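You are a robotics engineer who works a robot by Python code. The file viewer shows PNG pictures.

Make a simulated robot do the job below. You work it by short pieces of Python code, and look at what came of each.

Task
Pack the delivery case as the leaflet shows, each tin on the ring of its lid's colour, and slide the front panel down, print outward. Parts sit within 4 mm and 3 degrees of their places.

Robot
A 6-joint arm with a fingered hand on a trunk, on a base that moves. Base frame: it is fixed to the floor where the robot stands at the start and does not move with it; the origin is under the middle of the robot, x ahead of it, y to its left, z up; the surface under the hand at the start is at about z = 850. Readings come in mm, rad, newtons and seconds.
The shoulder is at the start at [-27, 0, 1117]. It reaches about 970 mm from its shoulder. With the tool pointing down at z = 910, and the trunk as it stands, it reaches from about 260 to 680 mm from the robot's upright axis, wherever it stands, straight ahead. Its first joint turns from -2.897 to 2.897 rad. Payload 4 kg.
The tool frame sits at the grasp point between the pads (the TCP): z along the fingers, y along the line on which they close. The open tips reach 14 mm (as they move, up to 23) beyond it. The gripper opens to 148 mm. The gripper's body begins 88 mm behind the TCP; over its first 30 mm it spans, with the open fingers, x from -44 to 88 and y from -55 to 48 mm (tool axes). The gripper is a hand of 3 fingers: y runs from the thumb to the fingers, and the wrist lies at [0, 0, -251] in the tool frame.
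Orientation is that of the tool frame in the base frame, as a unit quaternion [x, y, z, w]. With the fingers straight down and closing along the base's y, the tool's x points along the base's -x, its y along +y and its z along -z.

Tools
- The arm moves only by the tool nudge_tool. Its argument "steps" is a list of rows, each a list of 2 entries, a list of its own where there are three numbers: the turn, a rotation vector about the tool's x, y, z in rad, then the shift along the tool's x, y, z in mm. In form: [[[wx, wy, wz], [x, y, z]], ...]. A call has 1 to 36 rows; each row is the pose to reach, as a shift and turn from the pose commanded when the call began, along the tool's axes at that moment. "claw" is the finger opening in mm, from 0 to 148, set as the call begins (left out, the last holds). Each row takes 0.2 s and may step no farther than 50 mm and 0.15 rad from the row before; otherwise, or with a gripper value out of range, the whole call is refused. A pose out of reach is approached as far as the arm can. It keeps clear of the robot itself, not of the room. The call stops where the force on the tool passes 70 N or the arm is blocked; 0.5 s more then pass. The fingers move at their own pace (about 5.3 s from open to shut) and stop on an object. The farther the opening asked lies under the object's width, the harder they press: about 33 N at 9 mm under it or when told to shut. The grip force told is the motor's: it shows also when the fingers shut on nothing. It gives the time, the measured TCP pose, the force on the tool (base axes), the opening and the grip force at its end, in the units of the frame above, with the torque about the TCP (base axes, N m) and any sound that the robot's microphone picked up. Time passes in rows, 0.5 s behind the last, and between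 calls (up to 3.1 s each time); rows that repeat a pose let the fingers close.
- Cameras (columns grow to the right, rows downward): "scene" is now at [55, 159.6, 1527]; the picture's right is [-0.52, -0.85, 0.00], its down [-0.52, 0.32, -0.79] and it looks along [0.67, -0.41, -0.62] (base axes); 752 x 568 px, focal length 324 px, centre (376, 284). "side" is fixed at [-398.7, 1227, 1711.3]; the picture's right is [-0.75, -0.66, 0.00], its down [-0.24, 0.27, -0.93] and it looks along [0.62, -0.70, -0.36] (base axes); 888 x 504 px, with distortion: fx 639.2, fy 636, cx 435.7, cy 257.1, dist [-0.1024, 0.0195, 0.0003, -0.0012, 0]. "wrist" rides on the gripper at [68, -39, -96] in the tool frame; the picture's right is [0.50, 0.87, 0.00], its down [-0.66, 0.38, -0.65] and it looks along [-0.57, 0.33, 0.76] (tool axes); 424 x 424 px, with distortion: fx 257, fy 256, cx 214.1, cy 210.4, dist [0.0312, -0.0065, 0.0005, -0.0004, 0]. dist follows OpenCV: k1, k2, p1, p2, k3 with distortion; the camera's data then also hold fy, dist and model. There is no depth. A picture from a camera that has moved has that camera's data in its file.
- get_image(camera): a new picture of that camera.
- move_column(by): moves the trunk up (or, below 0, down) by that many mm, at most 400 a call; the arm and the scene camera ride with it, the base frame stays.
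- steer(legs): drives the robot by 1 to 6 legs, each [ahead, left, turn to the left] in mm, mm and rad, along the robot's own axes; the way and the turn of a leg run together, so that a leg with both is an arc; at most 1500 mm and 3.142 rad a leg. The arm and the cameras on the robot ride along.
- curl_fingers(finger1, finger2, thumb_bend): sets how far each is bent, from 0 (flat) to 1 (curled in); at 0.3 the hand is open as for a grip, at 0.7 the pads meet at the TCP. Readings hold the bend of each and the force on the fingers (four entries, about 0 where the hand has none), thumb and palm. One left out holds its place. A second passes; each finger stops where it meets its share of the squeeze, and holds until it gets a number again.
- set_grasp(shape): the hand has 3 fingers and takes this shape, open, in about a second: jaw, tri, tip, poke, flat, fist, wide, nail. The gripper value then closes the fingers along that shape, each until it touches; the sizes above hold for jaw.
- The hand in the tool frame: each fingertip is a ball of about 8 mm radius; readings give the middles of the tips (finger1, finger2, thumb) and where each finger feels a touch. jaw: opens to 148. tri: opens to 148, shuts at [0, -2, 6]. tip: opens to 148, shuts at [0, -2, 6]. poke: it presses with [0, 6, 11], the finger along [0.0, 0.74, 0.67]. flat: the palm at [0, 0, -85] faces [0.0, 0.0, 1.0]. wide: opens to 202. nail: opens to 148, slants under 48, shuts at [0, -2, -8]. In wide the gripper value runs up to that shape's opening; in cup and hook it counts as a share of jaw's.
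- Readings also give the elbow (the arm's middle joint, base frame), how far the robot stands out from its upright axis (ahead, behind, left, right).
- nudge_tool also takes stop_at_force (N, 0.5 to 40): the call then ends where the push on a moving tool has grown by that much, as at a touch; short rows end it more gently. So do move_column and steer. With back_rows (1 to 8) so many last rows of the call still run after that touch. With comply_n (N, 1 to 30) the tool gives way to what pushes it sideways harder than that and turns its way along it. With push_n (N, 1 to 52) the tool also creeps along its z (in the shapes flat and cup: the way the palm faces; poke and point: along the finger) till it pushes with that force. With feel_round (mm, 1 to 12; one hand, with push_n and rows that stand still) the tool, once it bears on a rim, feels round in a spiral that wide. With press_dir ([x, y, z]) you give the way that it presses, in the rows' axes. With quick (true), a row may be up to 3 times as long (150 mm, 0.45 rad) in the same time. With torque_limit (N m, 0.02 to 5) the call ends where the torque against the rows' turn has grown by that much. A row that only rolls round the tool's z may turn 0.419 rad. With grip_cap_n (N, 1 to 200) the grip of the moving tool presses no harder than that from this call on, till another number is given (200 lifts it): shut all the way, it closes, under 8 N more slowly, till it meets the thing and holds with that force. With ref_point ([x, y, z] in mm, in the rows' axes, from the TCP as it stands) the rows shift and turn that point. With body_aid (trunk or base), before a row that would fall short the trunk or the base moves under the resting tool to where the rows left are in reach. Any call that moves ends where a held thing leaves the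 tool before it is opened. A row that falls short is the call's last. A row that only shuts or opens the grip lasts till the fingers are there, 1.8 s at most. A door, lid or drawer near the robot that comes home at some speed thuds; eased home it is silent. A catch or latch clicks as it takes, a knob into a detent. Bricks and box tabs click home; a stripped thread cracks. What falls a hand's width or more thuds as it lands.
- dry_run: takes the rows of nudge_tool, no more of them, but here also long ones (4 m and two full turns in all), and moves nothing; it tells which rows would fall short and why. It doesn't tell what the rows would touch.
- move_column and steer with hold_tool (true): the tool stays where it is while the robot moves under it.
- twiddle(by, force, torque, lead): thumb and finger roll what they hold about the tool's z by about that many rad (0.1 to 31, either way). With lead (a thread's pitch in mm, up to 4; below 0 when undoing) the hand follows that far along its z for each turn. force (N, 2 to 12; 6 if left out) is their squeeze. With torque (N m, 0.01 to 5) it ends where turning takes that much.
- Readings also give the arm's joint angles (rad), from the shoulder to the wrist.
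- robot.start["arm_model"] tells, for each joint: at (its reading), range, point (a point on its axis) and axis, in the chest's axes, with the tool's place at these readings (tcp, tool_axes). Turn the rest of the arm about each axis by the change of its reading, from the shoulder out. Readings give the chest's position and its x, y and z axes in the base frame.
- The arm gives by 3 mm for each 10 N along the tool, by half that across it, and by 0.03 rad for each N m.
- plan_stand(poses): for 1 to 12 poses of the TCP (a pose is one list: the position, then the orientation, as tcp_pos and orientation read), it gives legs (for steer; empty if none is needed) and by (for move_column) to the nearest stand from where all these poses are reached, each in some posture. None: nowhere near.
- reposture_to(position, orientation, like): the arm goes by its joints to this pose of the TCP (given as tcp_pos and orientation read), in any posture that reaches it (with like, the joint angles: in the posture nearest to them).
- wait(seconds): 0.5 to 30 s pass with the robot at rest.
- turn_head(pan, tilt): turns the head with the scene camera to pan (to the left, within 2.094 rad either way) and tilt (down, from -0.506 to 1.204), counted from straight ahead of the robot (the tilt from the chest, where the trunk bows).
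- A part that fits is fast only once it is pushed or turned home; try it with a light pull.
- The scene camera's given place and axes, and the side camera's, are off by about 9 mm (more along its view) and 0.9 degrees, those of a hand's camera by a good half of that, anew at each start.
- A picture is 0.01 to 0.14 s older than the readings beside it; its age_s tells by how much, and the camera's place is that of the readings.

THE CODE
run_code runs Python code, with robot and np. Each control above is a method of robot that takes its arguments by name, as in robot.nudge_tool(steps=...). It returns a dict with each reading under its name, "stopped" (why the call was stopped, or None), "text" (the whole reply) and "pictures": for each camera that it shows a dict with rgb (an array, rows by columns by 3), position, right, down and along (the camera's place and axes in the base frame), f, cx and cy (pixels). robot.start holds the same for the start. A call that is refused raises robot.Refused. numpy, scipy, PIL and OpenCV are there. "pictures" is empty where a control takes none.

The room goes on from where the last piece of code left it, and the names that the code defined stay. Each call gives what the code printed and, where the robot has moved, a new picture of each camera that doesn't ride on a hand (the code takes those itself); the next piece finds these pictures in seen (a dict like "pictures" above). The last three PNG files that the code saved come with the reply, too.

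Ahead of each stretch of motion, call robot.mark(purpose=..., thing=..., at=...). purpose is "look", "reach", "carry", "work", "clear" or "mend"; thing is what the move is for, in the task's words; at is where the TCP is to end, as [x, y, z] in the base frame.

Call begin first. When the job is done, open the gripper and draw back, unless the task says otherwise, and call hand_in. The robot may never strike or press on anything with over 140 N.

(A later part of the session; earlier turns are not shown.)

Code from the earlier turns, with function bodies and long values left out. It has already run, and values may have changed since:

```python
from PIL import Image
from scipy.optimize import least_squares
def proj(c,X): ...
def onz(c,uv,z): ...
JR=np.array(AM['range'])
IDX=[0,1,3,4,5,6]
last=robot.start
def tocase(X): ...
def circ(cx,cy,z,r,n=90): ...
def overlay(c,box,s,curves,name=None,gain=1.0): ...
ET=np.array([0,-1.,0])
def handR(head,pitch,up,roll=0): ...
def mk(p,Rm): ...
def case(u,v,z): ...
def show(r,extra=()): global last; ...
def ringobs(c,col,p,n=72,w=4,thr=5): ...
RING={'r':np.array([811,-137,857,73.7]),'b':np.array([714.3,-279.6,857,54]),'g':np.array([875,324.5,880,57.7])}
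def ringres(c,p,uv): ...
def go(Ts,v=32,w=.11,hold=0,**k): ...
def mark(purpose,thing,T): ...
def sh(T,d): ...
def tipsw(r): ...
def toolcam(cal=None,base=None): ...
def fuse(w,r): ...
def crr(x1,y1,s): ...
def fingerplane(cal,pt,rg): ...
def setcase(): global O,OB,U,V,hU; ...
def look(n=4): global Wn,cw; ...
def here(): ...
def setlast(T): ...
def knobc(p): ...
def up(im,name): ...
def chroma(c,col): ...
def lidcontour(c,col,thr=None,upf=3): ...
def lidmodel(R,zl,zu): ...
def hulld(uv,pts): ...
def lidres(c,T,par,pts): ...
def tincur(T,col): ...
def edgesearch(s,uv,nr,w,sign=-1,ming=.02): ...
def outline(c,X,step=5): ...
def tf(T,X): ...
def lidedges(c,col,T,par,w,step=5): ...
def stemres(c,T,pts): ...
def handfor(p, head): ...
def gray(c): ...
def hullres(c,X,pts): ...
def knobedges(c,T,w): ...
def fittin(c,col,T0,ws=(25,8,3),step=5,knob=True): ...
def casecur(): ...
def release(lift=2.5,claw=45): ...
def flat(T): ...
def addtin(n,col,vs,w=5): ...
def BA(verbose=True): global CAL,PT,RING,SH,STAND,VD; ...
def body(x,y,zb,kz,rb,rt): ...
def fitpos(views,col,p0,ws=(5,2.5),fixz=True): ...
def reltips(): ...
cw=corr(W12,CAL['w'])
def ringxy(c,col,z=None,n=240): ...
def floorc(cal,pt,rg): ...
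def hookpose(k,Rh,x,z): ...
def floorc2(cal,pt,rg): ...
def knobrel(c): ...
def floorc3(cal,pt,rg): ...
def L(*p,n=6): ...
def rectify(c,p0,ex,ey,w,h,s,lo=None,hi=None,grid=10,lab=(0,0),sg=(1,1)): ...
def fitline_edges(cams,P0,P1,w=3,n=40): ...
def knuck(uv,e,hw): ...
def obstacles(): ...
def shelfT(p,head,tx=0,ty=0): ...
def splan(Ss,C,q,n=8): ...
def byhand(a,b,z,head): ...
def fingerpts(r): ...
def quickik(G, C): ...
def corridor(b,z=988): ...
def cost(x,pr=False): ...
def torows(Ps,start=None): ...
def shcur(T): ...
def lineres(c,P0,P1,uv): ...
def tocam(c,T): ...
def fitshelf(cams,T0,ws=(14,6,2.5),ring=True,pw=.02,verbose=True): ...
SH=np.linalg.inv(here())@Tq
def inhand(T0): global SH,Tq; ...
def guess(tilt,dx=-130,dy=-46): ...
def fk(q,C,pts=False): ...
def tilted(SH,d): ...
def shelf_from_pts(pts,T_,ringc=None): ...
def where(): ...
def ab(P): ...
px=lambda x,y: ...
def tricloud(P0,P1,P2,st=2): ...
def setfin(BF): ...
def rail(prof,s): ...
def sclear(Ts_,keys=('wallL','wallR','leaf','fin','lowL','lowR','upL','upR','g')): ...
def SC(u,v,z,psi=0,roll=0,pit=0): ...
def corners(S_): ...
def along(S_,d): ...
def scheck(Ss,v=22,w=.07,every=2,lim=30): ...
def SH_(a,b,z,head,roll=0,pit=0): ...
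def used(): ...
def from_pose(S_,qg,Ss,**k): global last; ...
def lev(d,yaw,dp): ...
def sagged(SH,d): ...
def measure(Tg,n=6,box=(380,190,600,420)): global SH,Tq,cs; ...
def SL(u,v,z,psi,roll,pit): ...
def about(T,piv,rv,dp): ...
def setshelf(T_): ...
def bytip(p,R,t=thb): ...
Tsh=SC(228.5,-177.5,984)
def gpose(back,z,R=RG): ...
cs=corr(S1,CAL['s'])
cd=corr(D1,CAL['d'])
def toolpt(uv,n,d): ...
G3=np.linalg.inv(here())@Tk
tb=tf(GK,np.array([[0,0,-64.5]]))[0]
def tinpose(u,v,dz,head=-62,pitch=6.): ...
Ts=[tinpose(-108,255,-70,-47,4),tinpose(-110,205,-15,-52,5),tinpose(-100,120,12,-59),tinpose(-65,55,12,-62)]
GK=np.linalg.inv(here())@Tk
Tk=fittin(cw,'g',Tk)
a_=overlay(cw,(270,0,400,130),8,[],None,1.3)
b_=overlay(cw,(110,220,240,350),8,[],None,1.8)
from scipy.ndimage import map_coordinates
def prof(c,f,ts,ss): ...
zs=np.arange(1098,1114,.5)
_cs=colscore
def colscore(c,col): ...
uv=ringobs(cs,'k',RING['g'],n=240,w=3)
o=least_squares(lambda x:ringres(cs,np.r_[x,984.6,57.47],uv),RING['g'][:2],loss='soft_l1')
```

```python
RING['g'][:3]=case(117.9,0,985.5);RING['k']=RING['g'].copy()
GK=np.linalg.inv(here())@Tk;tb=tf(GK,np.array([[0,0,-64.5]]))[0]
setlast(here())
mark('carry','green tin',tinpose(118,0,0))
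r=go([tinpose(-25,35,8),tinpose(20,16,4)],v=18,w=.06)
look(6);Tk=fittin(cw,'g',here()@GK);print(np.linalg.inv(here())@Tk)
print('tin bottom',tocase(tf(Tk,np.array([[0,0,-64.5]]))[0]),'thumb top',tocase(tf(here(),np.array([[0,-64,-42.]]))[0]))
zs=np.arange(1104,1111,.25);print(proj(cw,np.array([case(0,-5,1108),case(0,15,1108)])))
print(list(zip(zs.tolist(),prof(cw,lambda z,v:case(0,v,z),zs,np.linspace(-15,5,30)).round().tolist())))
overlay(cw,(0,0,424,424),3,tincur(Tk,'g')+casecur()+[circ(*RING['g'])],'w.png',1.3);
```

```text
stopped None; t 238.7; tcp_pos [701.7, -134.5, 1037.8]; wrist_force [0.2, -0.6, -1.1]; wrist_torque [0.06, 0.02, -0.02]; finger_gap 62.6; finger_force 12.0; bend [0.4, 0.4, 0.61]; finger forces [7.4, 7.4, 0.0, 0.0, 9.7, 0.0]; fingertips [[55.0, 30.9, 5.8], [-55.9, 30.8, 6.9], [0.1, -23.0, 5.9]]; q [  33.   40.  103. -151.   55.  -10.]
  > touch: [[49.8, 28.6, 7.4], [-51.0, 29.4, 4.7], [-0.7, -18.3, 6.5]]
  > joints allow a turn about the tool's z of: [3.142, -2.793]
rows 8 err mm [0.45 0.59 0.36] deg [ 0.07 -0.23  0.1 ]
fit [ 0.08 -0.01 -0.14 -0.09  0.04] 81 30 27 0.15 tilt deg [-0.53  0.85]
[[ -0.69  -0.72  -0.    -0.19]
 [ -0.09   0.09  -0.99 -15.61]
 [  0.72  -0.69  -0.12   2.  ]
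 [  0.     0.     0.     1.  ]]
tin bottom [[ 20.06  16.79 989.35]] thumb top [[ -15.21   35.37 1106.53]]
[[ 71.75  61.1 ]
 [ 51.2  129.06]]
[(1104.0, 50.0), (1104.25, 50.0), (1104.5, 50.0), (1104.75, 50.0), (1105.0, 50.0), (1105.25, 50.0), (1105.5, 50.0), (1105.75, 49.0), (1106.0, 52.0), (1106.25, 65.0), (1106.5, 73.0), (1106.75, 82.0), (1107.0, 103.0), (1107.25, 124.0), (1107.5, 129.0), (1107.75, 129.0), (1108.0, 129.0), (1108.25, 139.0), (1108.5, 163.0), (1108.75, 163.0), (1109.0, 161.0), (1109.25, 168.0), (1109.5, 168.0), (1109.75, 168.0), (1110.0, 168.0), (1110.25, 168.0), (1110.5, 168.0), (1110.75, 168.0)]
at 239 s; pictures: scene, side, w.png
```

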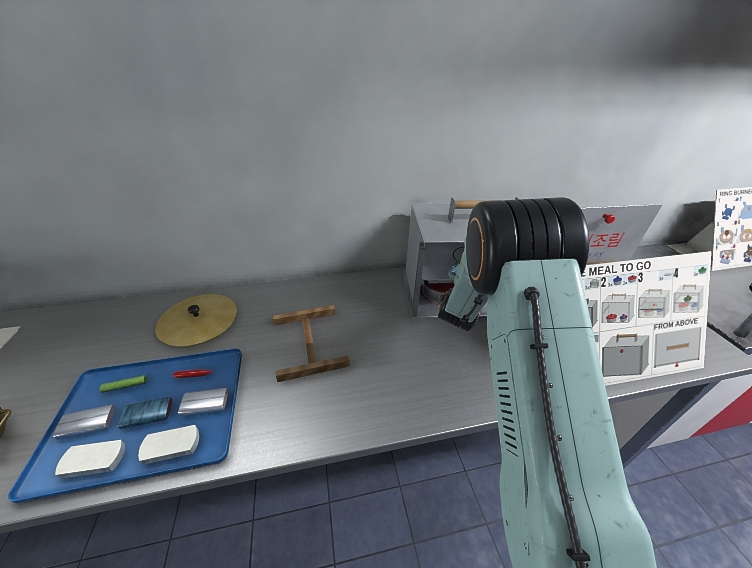

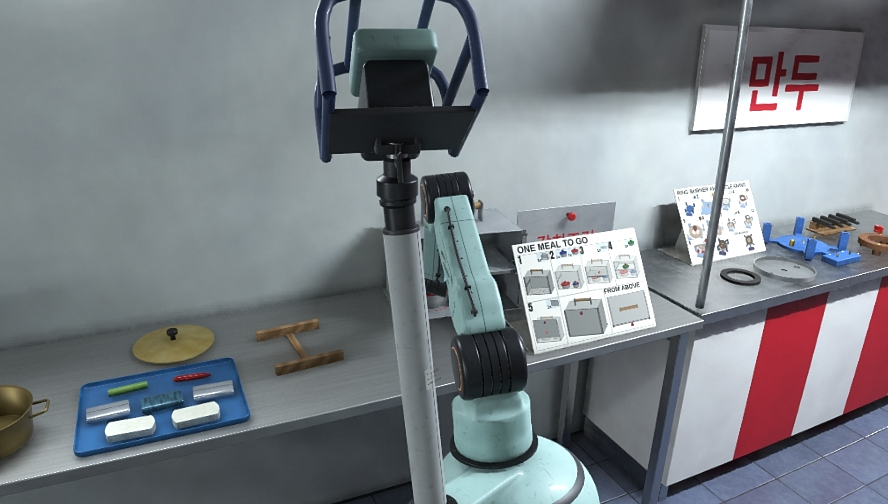

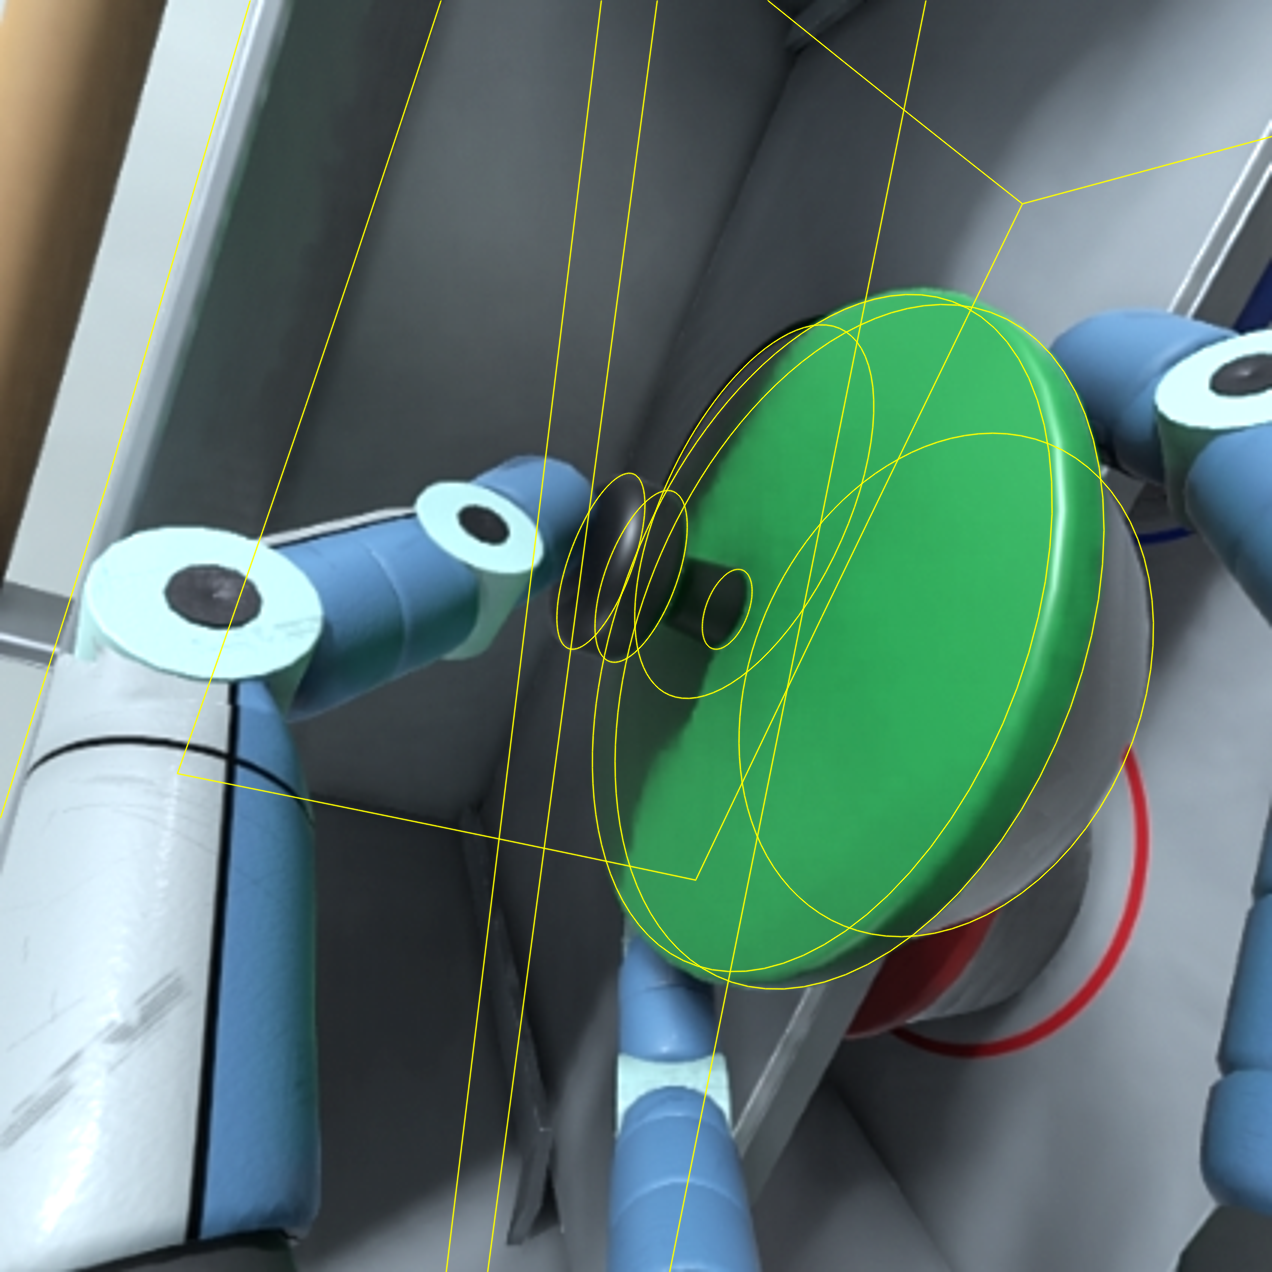

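```python
GK=np.linalg.inv(here())@Tk;tb=tf(GK,np.array([[0,0,-64.5]]))[0]
H=here();setlast(H)
def tp2(u,v,z): return bytip(case(u,v,z),H[:3,:3],tb)
r=go([tp2(27,15.5,986.9),tp2(117.5,0,986.7)],v=5,w=.06,stop_at_force=5)
look(6);Tk=fittin(cw,'g',here()@GK);print(np.linalg.inv(here())@Tk)
print('tin bottom',tocase(tf(Tk,np.array([[0,0,-64.5]]))[0]),'thumb top',tocase(tf(here(),np.array([[0,-64,-42.]]))[0]))
overlay(cw,(0,0,424,424),3,tincur(Tk,'g')+[circ(*RING['g'])],'w.png',1.5);
```

```text
stopped None; t 243.4; tcp_pos [772.4, -201.7, 1035.7]; wrist_force [0.4, 0.2, -0.9]; wrist_torque [0.06, 0.01, -0.01]; finger_gap 62.6; finger_force 11.8; bend [0.4, 0.4, 0.61]; finger forces [7.2, 7.1, 0.1, 0.0, 9.7, 0.0]; fingertips [[55.0, 30.9, 5.8], [-55.9, 30.8, 6.9], [0.1, -23.0, 5.9]]; q [  34.   51.   78. -146.   43.  -18.]
  > touch: [[49.7, 28.6, 6.6], [-50.8, 28.5, 4.6], [0.5, -18.4, 5.7]]
  > joints allow a turn about the tool's z of: [3.316, -2.618]
rows 22 err mm [-1.16  0.43 -0.17] deg [0.17 0.02 0.  ]
fit [-0.41 -0.26 -0.35 -0.3  -3.13] 3 27 27 0.07 tilt deg [-3.55  1.01]
[[ -0.69  -0.72   0.04   0.3 ]
 [ -0.14   0.07  -0.99 -15.26]
 [  0.71  -0.69  -0.15   2.07]
 [  0.     0.     0.     1.  ]]
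tin bottom [[119.48   0.63 986.01]] thumb top [[  81.63   17.91 1103.54]]
at 243 s; pictures: scene, side, w.png
```

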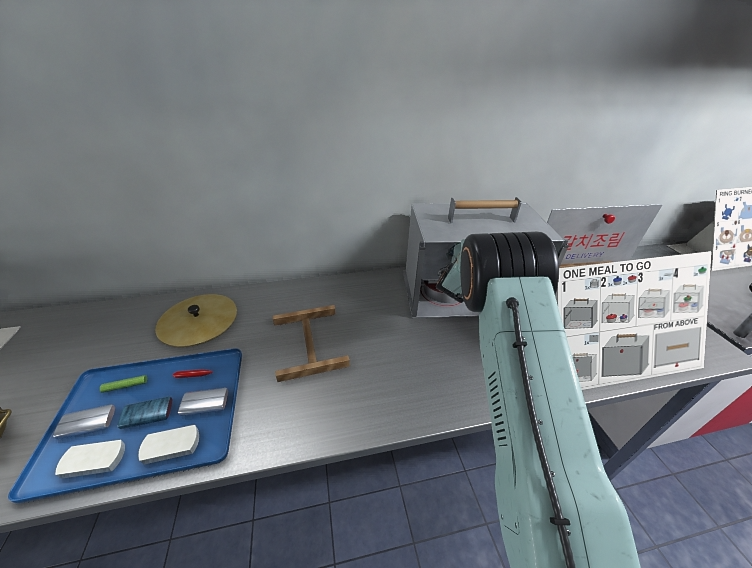

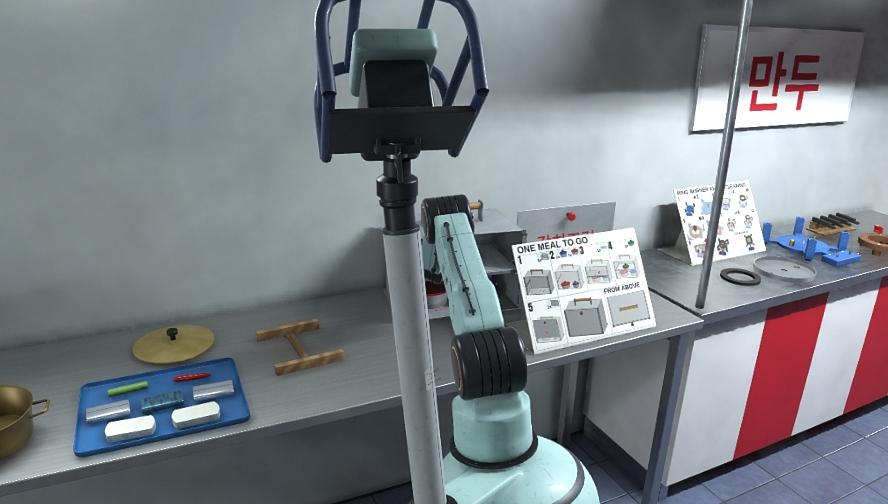

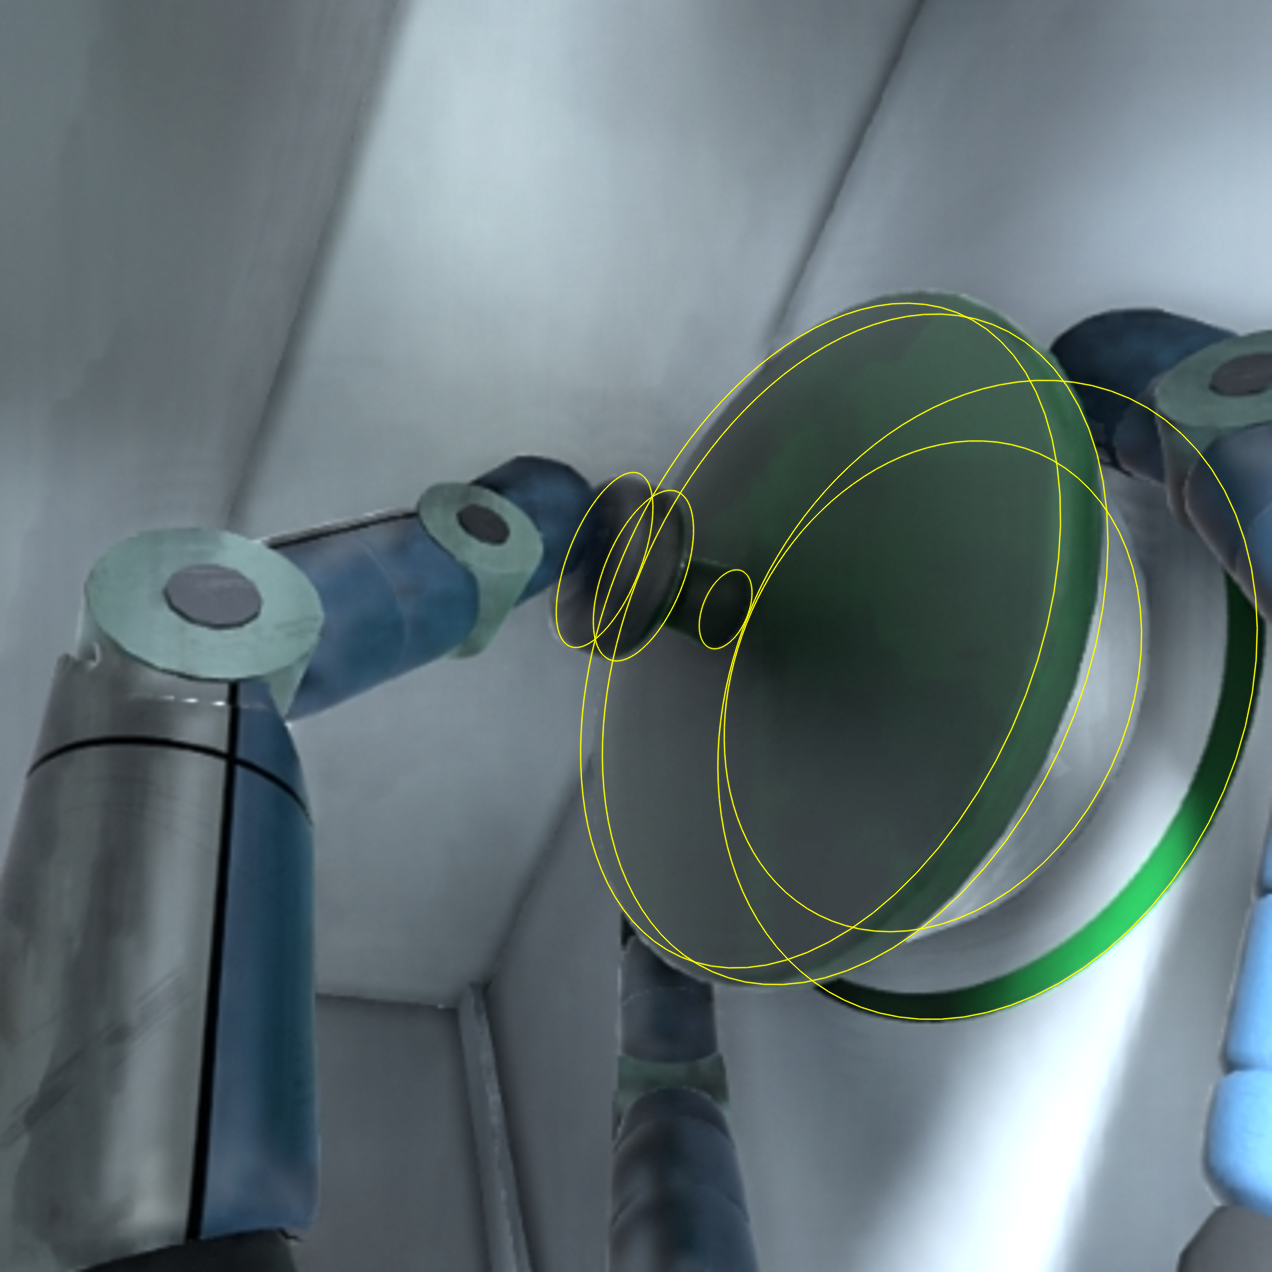

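```python
look(10)
Tk=here()@GK
print('tin bottom',tocase(tf(Tk,np.array([[0,0,-64.5]]))[0]),'knob',tocase(Tk[:3,3]),'cam',tocase(cw['position']))
def ringedges(c,p,angs,z):
    gr=c['rgb'].astype(float)[...,0];I=[];Oo=[];rr=np.arange(50,64,.1)
    for a in angs:
        X=np.c_[p[0]+rr*np.cos(a),p[1]+rr*np.sin(a),np.full(len(rr),z)];uv=proj(c,X)
        if uv.max()>423 or uv.min()<1: continue
        v=map_coordinates(gr,[uv[:,1]-.5,uv[:,0]-.5],order=3);d=np.gradient(v);I.append(uv[d.argmin()]);Oo.append(uv[d.argmax()])
    return np.array(I),np.array(Oo)
a0=np.arctan2(*(cw['position']-RING['g'][:3])[[1,0]])
I_,O_=ringedges(cw,RING['g'],a0+np.radians(np.arange(-62,20,2)),985.5)
for z_ in (984.5,985,985.5,986,986.5):
    Pi=np.array([onz(cw,p,z_) for p in I_]).reshape(-1,3);Po=np.array([onz(cw,p,z_) for p in O_]).reshape(-1,3)
    o=least_squares(lambda x:np.r_[np.linalg.norm(Pi[:,:2]-x[:2],axis=1)-57.47+x[2],np.linalg.norm(Po[:,:2]-x[:2],axis=1)-57.47-x[2]],np.r_[RING['g'][:2],1.5],loss='cauchy',f_scale=.2)
    print(z_,tocase(np.r_[o.x[:2],z_]),o.x[2],np.median(abs(o.fun)))
overlay(cw,(0,0,424,424),3,tincur(Tk,'g')+[onz(cw,p,985.5) for p in np.r_[I_[::4],O_[::4]]],'w.png',1.5);
```

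```text
tin bottom [[116.56  -0.58 986.23]] knob [[ 115.71   -0.18 1050.73]] cam [[   5.51  -12.03 1087.51]]
984.5 [[120.17  -0.28 984.5 ]] 1.949667815156985 0.04745238143108921
985 [[119.87  -0.46 985.  ]] 1.9412956524074367 0.046062872072621275
985.5 [[119.58  -0.65 985.5 ]] 1.9326602910832191 0.045771489015859146
986 [[119.28  -0.84 986.  ]] 1.9237567918203593 0.03978251502329733
986.5 [[118.98  -1.02 986.5 ]] 1.9145965363297446 0.036702754950974636
at 243 s; pictures: w.png
```

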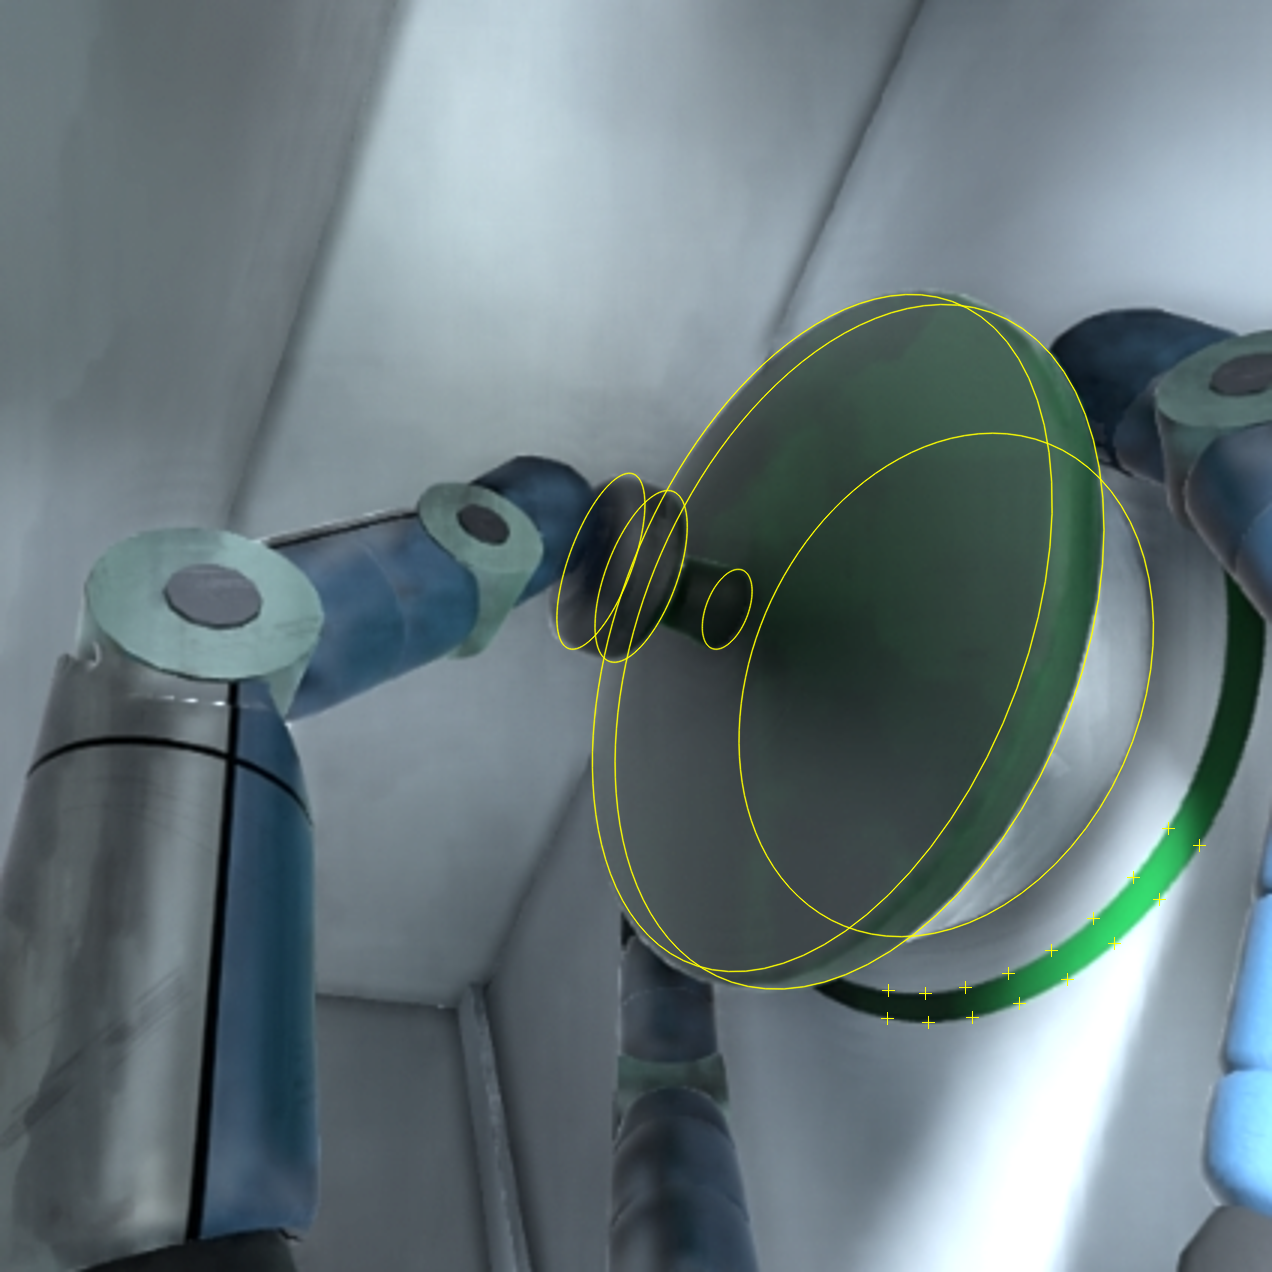

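```python
def ringnow(z_=985.5,lo=-62,hi=46):
    a0=np.arctan2(*(cw['position']-RING['g'][:3])[[1,0]])
    I_,O_=ringedges(cw,RING['g'],a0+np.radians(np.arange(lo,hi,2)),985.5)
    Pi=np.array([onz(cw,p,z_) for p in I_]).reshape(-1,3);Po=np.array([onz(cw,p,z_) for p in O_]).reshape(-1,3)
    o=least_squares(lambda x:np.r_[np.linalg.norm(Pi[:,:2]-x[:2],axis=1)-57.47+x[2],np.linalg.norm(Po[:,:2]-x[:2],axis=1)-57.47-x[2]],np.r_[RING['g'][:2],1.5],loss='cauchy',f_scale=.2)
    print('ring',len(Pi),tocase(np.r_[o.x[:2],z_]),o.x[2],np.median(abs(o.fun)));return np.r_[o.x[:2],z_]
for z_ in (984,985,986,987): ringnow(z_)
pr=ringnow();d=pr-tf(Tk,np.array([[0,0,-64.5]]))[0];d[2]=-1.0;print(d)
H=here();setlast(H)
r=go([sh(H,d)],hold=1)
look(8);Tk=here()@GK
print('tin bottom',tocase(tf(Tk,np.array([[0,0,-64.5]]))[0]));pr=ringnow()
overlay(cw,(0,0,424,424),3,tincur(Tk,'g')+[circ(*pr,57.47)],'w.png',1.5);
```

```text
ring 30 [[120.47  -0.09 984.  ]] 1.9577957886155402 0.05866917368057045
ring 30 [[119.87  -0.46 985.  ]] 1.9412956524074367 0.046062872072621275
ring 30 [[119.28  -0.84 986.  ]] 1.9237567918203593 0.03978251502329733
ring 30 [[118.69  -1.21 987.  ]] 1.905206075097316 0.03790502915175997
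ring 30 [[119.58  -0.65 985.5 ]] 1.9326602910832191 0.045771489015859146
[ 2.48 -1.72 -1.  ]
stopped None; t 243.9; tcp_pos [776.3, -202.7, 1035.3]; wrist_force [-0.5, 0.0, 0.9]; wrist_torque [0.05, 0.02, 0.0]; finger_gap 62.6; finger_force 12.1; bend [0.4, 0.4, 0.61]; finger forces [7.2, 6.3, 0.1, 0.0, 10.6, 0.0]; fingertips [[55.0, 30.9, 5.8], [-55.9, 30.8, 6.9], [0.1, -23.0, 5.9]]; q [  34.   52.   78. -146.   43.  -19.]
  > touch: [[49.2, 29.3, 7.2], [-51.2, 29.8, 4.6], [0.3, -18.3, 5.5]]
  > joints allow a turn about the tool's z of: [3.316, -2.618]
rows 2 err mm [1.28 1.23 0.88] deg [ 0.05 -0.16  0.12]
tin bottom [[119.56   0.86 985.59]]
ring 27 [[119.14   0.34 985.5 ]] 1.945252016556695 0.04781098721163479
at 244 s; pictures: scene, side, w.png
```

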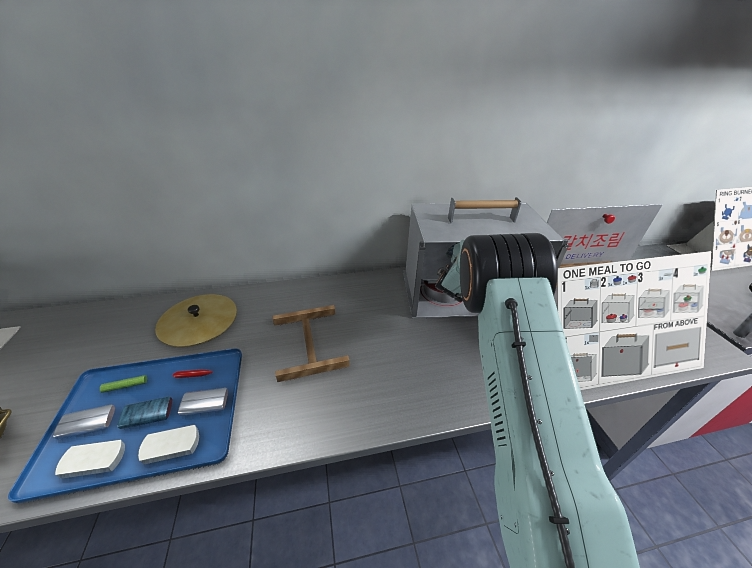

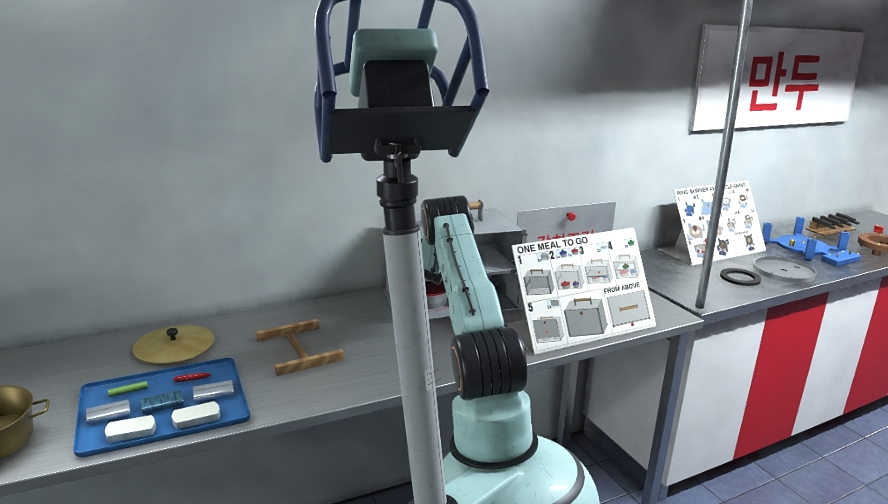

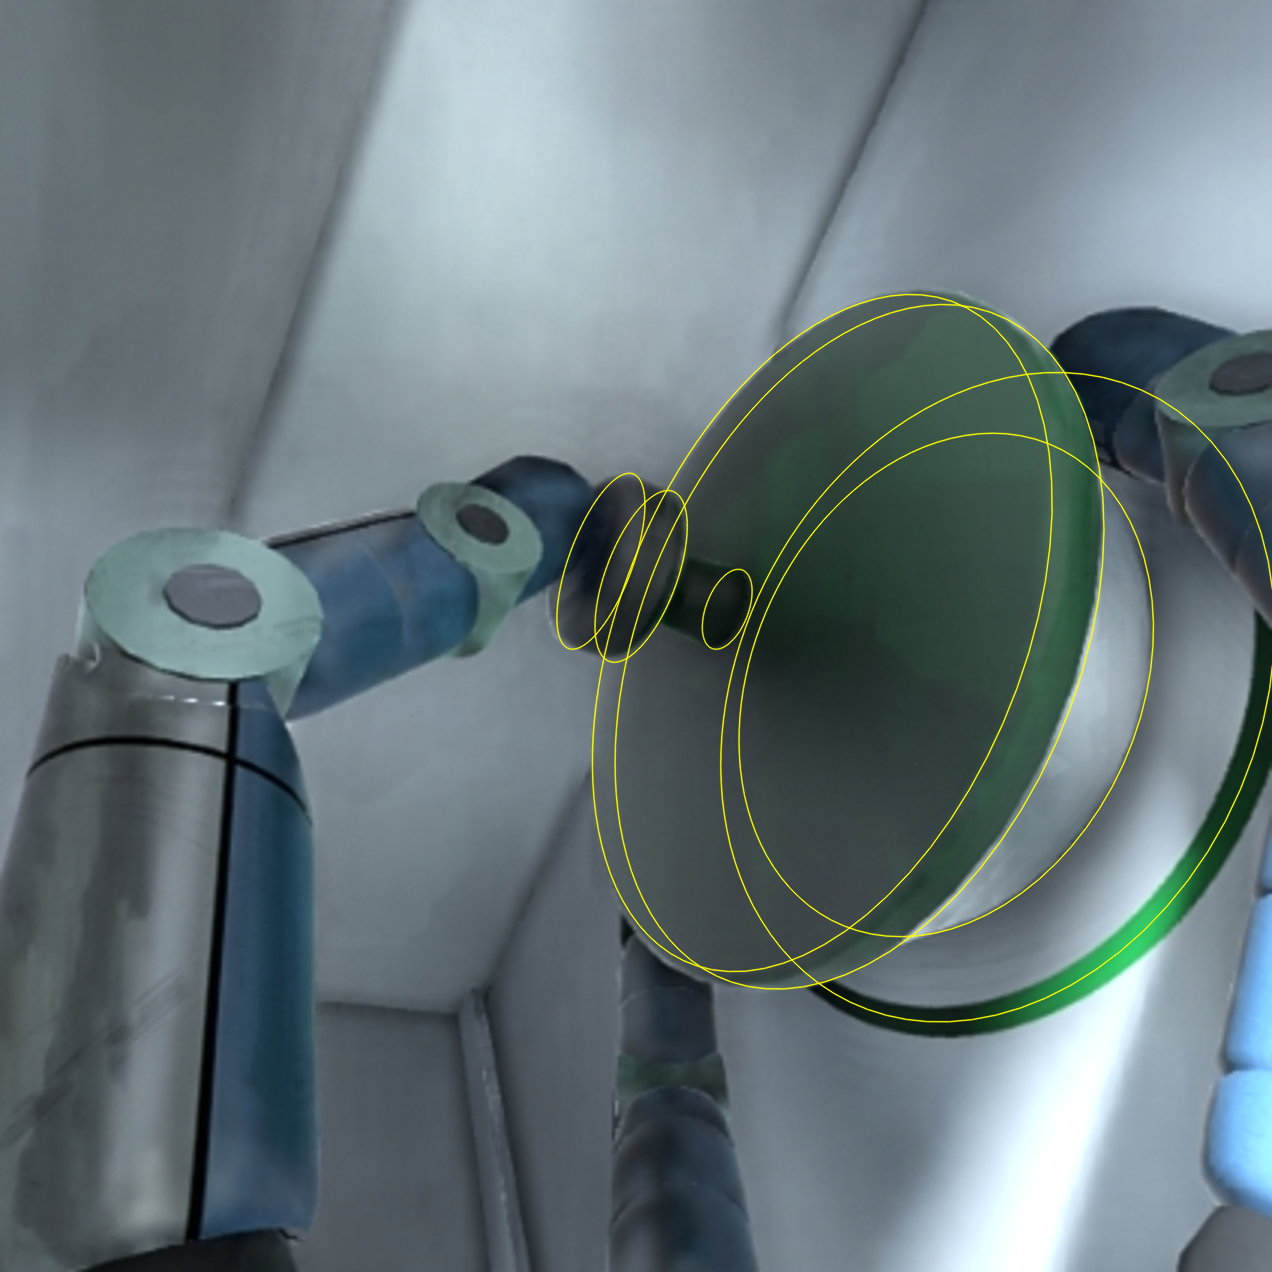

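```python
H=here();back=-np.r_[H[:2,2],0]/np.linalg.norm(H[:2,2])
mark('clear','green tin',sh(H,back*190))
Wbefore=cw
r=robot.curl_fingers(finger1=0.355,finger2=0.355);show(r)
r=robot.curl_fingers(thumb_bend=0.585);show(r)
look(8);pr=ringnow()
overlay(cw,(0,0,424,424),3,tincur(mk(np.r_[pr[:2],985.2+64.5],np.eye(3)),'g')+[circ(*pr,57.47)]+list(tipsw(last)),'w.png',1.5);
print(tocase(tipsw(last)))
```

```text
stopped None; t 245.2; tcp_pos [774.9, -203.9, 1036.3]; wrist_force [1.8, -1.0, 4.8]; wrist_torque [-0.03, -0.02, -0.01]; finger_gap 69.6; finger_force 3.0; bend [0.36, 0.36, 0.61]; finger forces [0.0, 0.1, 0.1, 0.1, 4.5, 0.1]; fingertips [[61.6, 35.7, 6.8], [-62.6, 34.3, 6.3], [0.6, -21.6, 5.3]]; q [  34.   52.   77. -146.   43.  -19.]
  > mean force: [-0.03, -0.35, 2.8]
  > touch: [-, -, [-0.5, -17.1, 5.5]]
stopped None; t 246.5; tcp_pos [774.3, -202.9, 1033.9]; wrist_force [-0.5, 0.2, -1.7]; wrist_torque [0.0, -0.01, -0.03]; finger_gap 76.5; finger_force 0.1; bend [0.35, 0.35, 0.59]; finger forces [0.0, 0.0, 0.0, 0.0, 0.1, 0.0]; fingertips [[63.2, 35.7, 5.6], [-62.9, 35.5, 6.0], [0.3, -30.3, 6.2]]; q [  34.   52.   78. -146.   43.  -19.]
  > mean force: [0.01, -0.38, 0.74]
ring 28 [[118.95  -0.94 985.5 ]] 1.9346361749566263 0.03822776277875661
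[[  85.88  -54.49  997.55]
 [ 146.33   56.17  998.23]
 [ 122.27   -2.98 1063.39]]
at 246 s; pictures: scene, side, w.png
```

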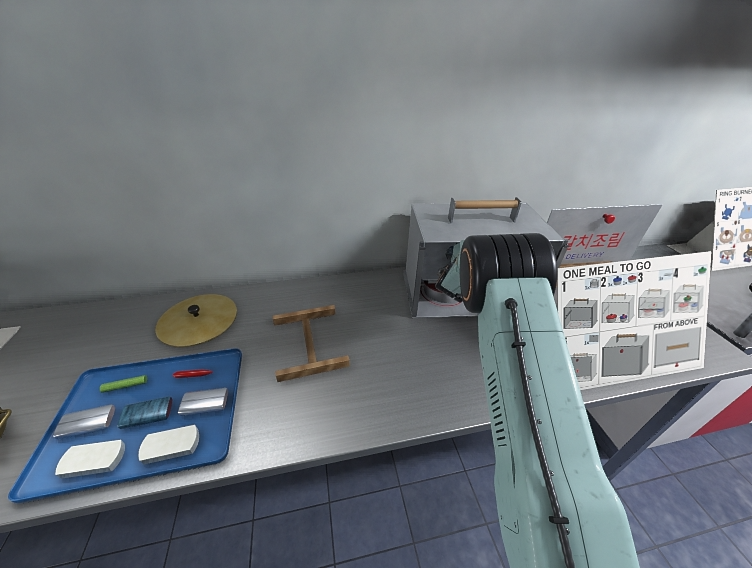

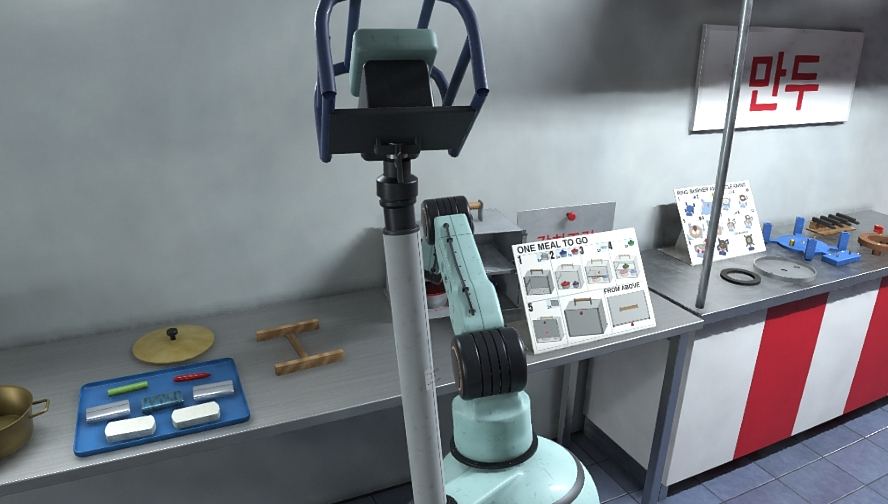

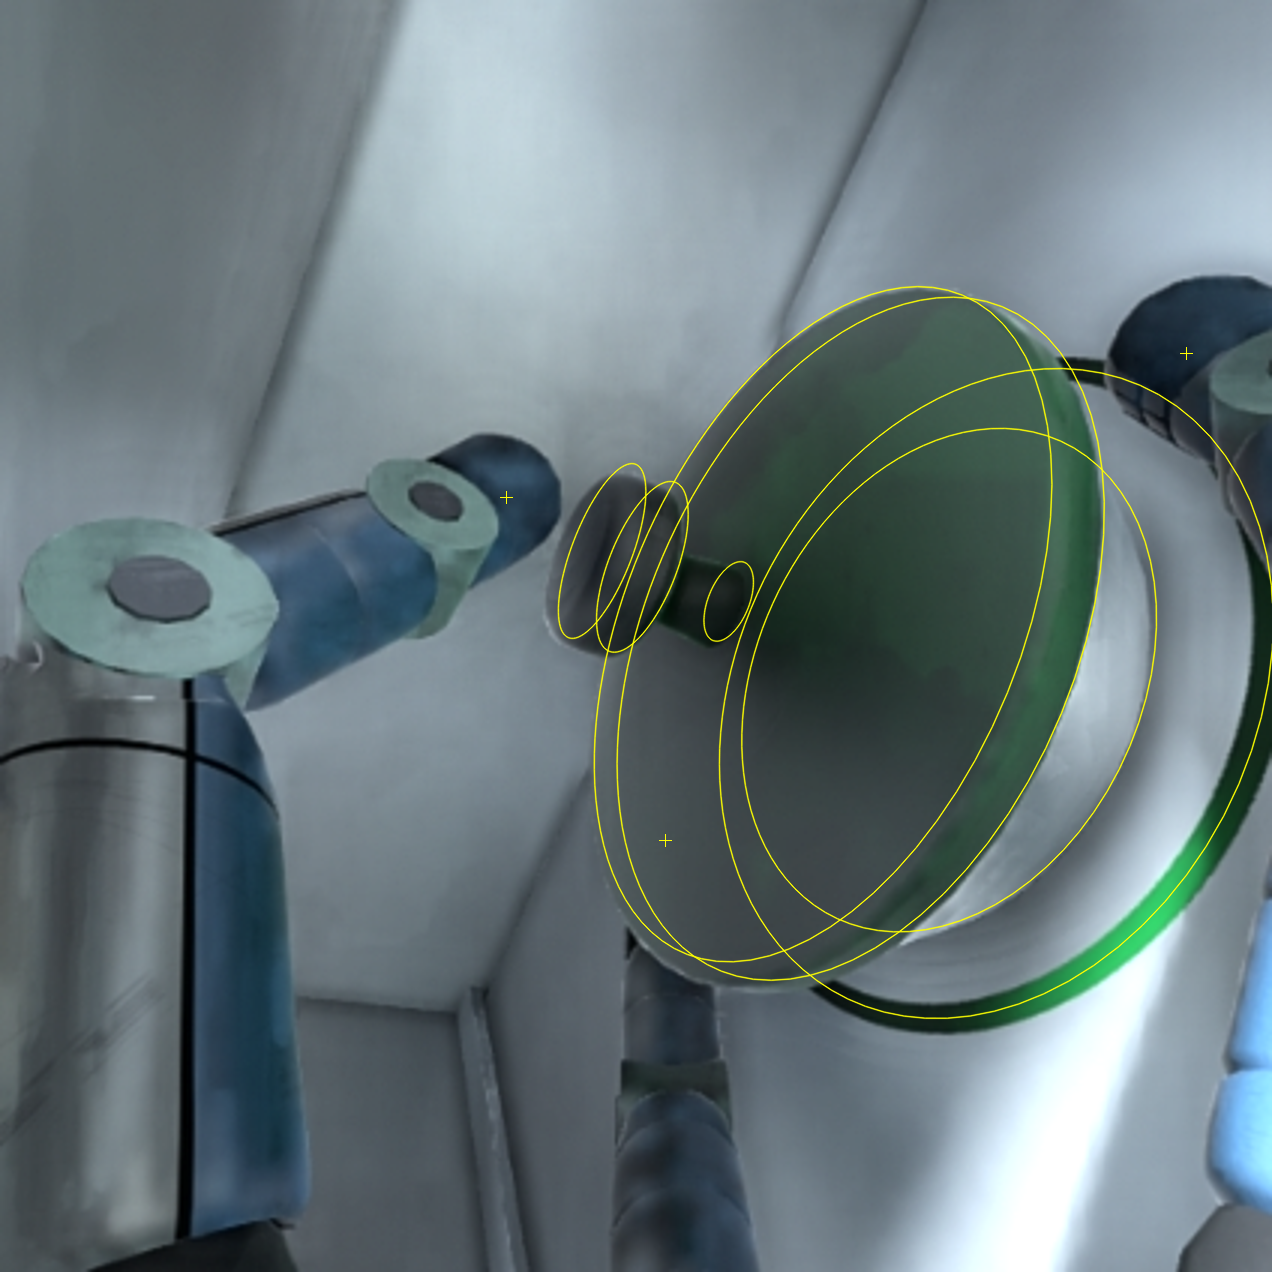

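```python
cwTin=cw
H=here();setlast(H);back=-np.r_[H[:2,2],0]/np.linalg.norm(H[:2,2])
Tb=sh(H,back*205+[0,0,-1])
mark('clear','green tin',Tb)
r=go([Tb],v=16)
look(8);cwOut=cw
overlay(cw,(0,0,424,424),3,tincur(mk(np.r_[pr[:2],985.2+64.5],np.eye(3)),'g')+[circ(*pr,57.47)],'w.png',1.5);
print(robot.start['arm_model']);print(np.degrees(JR[IDX]));print(robot.start['stands out'],last['stands out'])
```

```text
stopped None; t 249.9; tcp_pos [681.0, -22.2, 1032.5]; wrist_force [-0.5, -1.0, -0.3]; wrist_torque [-0.02, -0.03, 0.0]; finger_gap 76.8; finger_force 0.0; bend [0.35, 0.35, 0.58]; finger forces [0.1, 0.1, 0.1, 0.0, 0.0, 0.0]; fingertips [[63.2, 35.7, 5.6], [-62.9, 35.5, 6.0], [0.3, -30.3, 6.2]]; q [  23.   34.  119. -143.   66.   -9.]
  > joints allow a turn about the tool's z of: [3.142, -2.793]
rows 15 err mm [ 2.33 -0.02 -0.67] deg [ 0.02 -0.02  0.06]
{'at': [0.71384, -0.1597, 0.0, 1.68372, 0.08849, 1.51093, -2.28481], 'range': [[-2.86234, 2.86234], [-1.46608, 2.05949], [0.0, 0.0], [0.03491, 2.56563], [-2.86234, 2.86234], [-2.00713, 2.00713], [-3.00197, 3.00197]], 'point': [[30.0, 0.0, -167.5], [30.0, 0.0, 0.0], [16.5, 11.7, 110.9], [13.4, 14.4, 375.7], [95.5, -56.8, 418.8], [273.0, -210.5, 429.8], [282.6, -210.7, 360.5]], 'axis': [[0.0, 0.0, -1.0], [0.6547, 0.7559, 0.0], [0.0, 0.0, 0.0], [0.6547, 0.7559, 0.0], [0.755, -0.654, 0.0467], [0.649, 0.7556, 0.0883], [0.1381, -0.0029, -0.9904]], 'slides': [False, False, False, False, False, False, False], 'tcp': [307.6, -211.2, 181.5], 'tool_axes': [[-0.9904, 0.0002, -0.1381], [0.0006, 1.0, -0.0029], [0.1381, -0.0029, -0.9904]]}
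[[-164.  164.]
 [ -84.  118.]
 [   2.  147.]
 [-164.  164.]
 [-115.  115.]
 [-172.  172.]]
[356.0, 283.0, 364.0, 302.0] [567.0, 283.0, 364.0, 430.0]
at 250 s; pictures: scene, side, w.png
```

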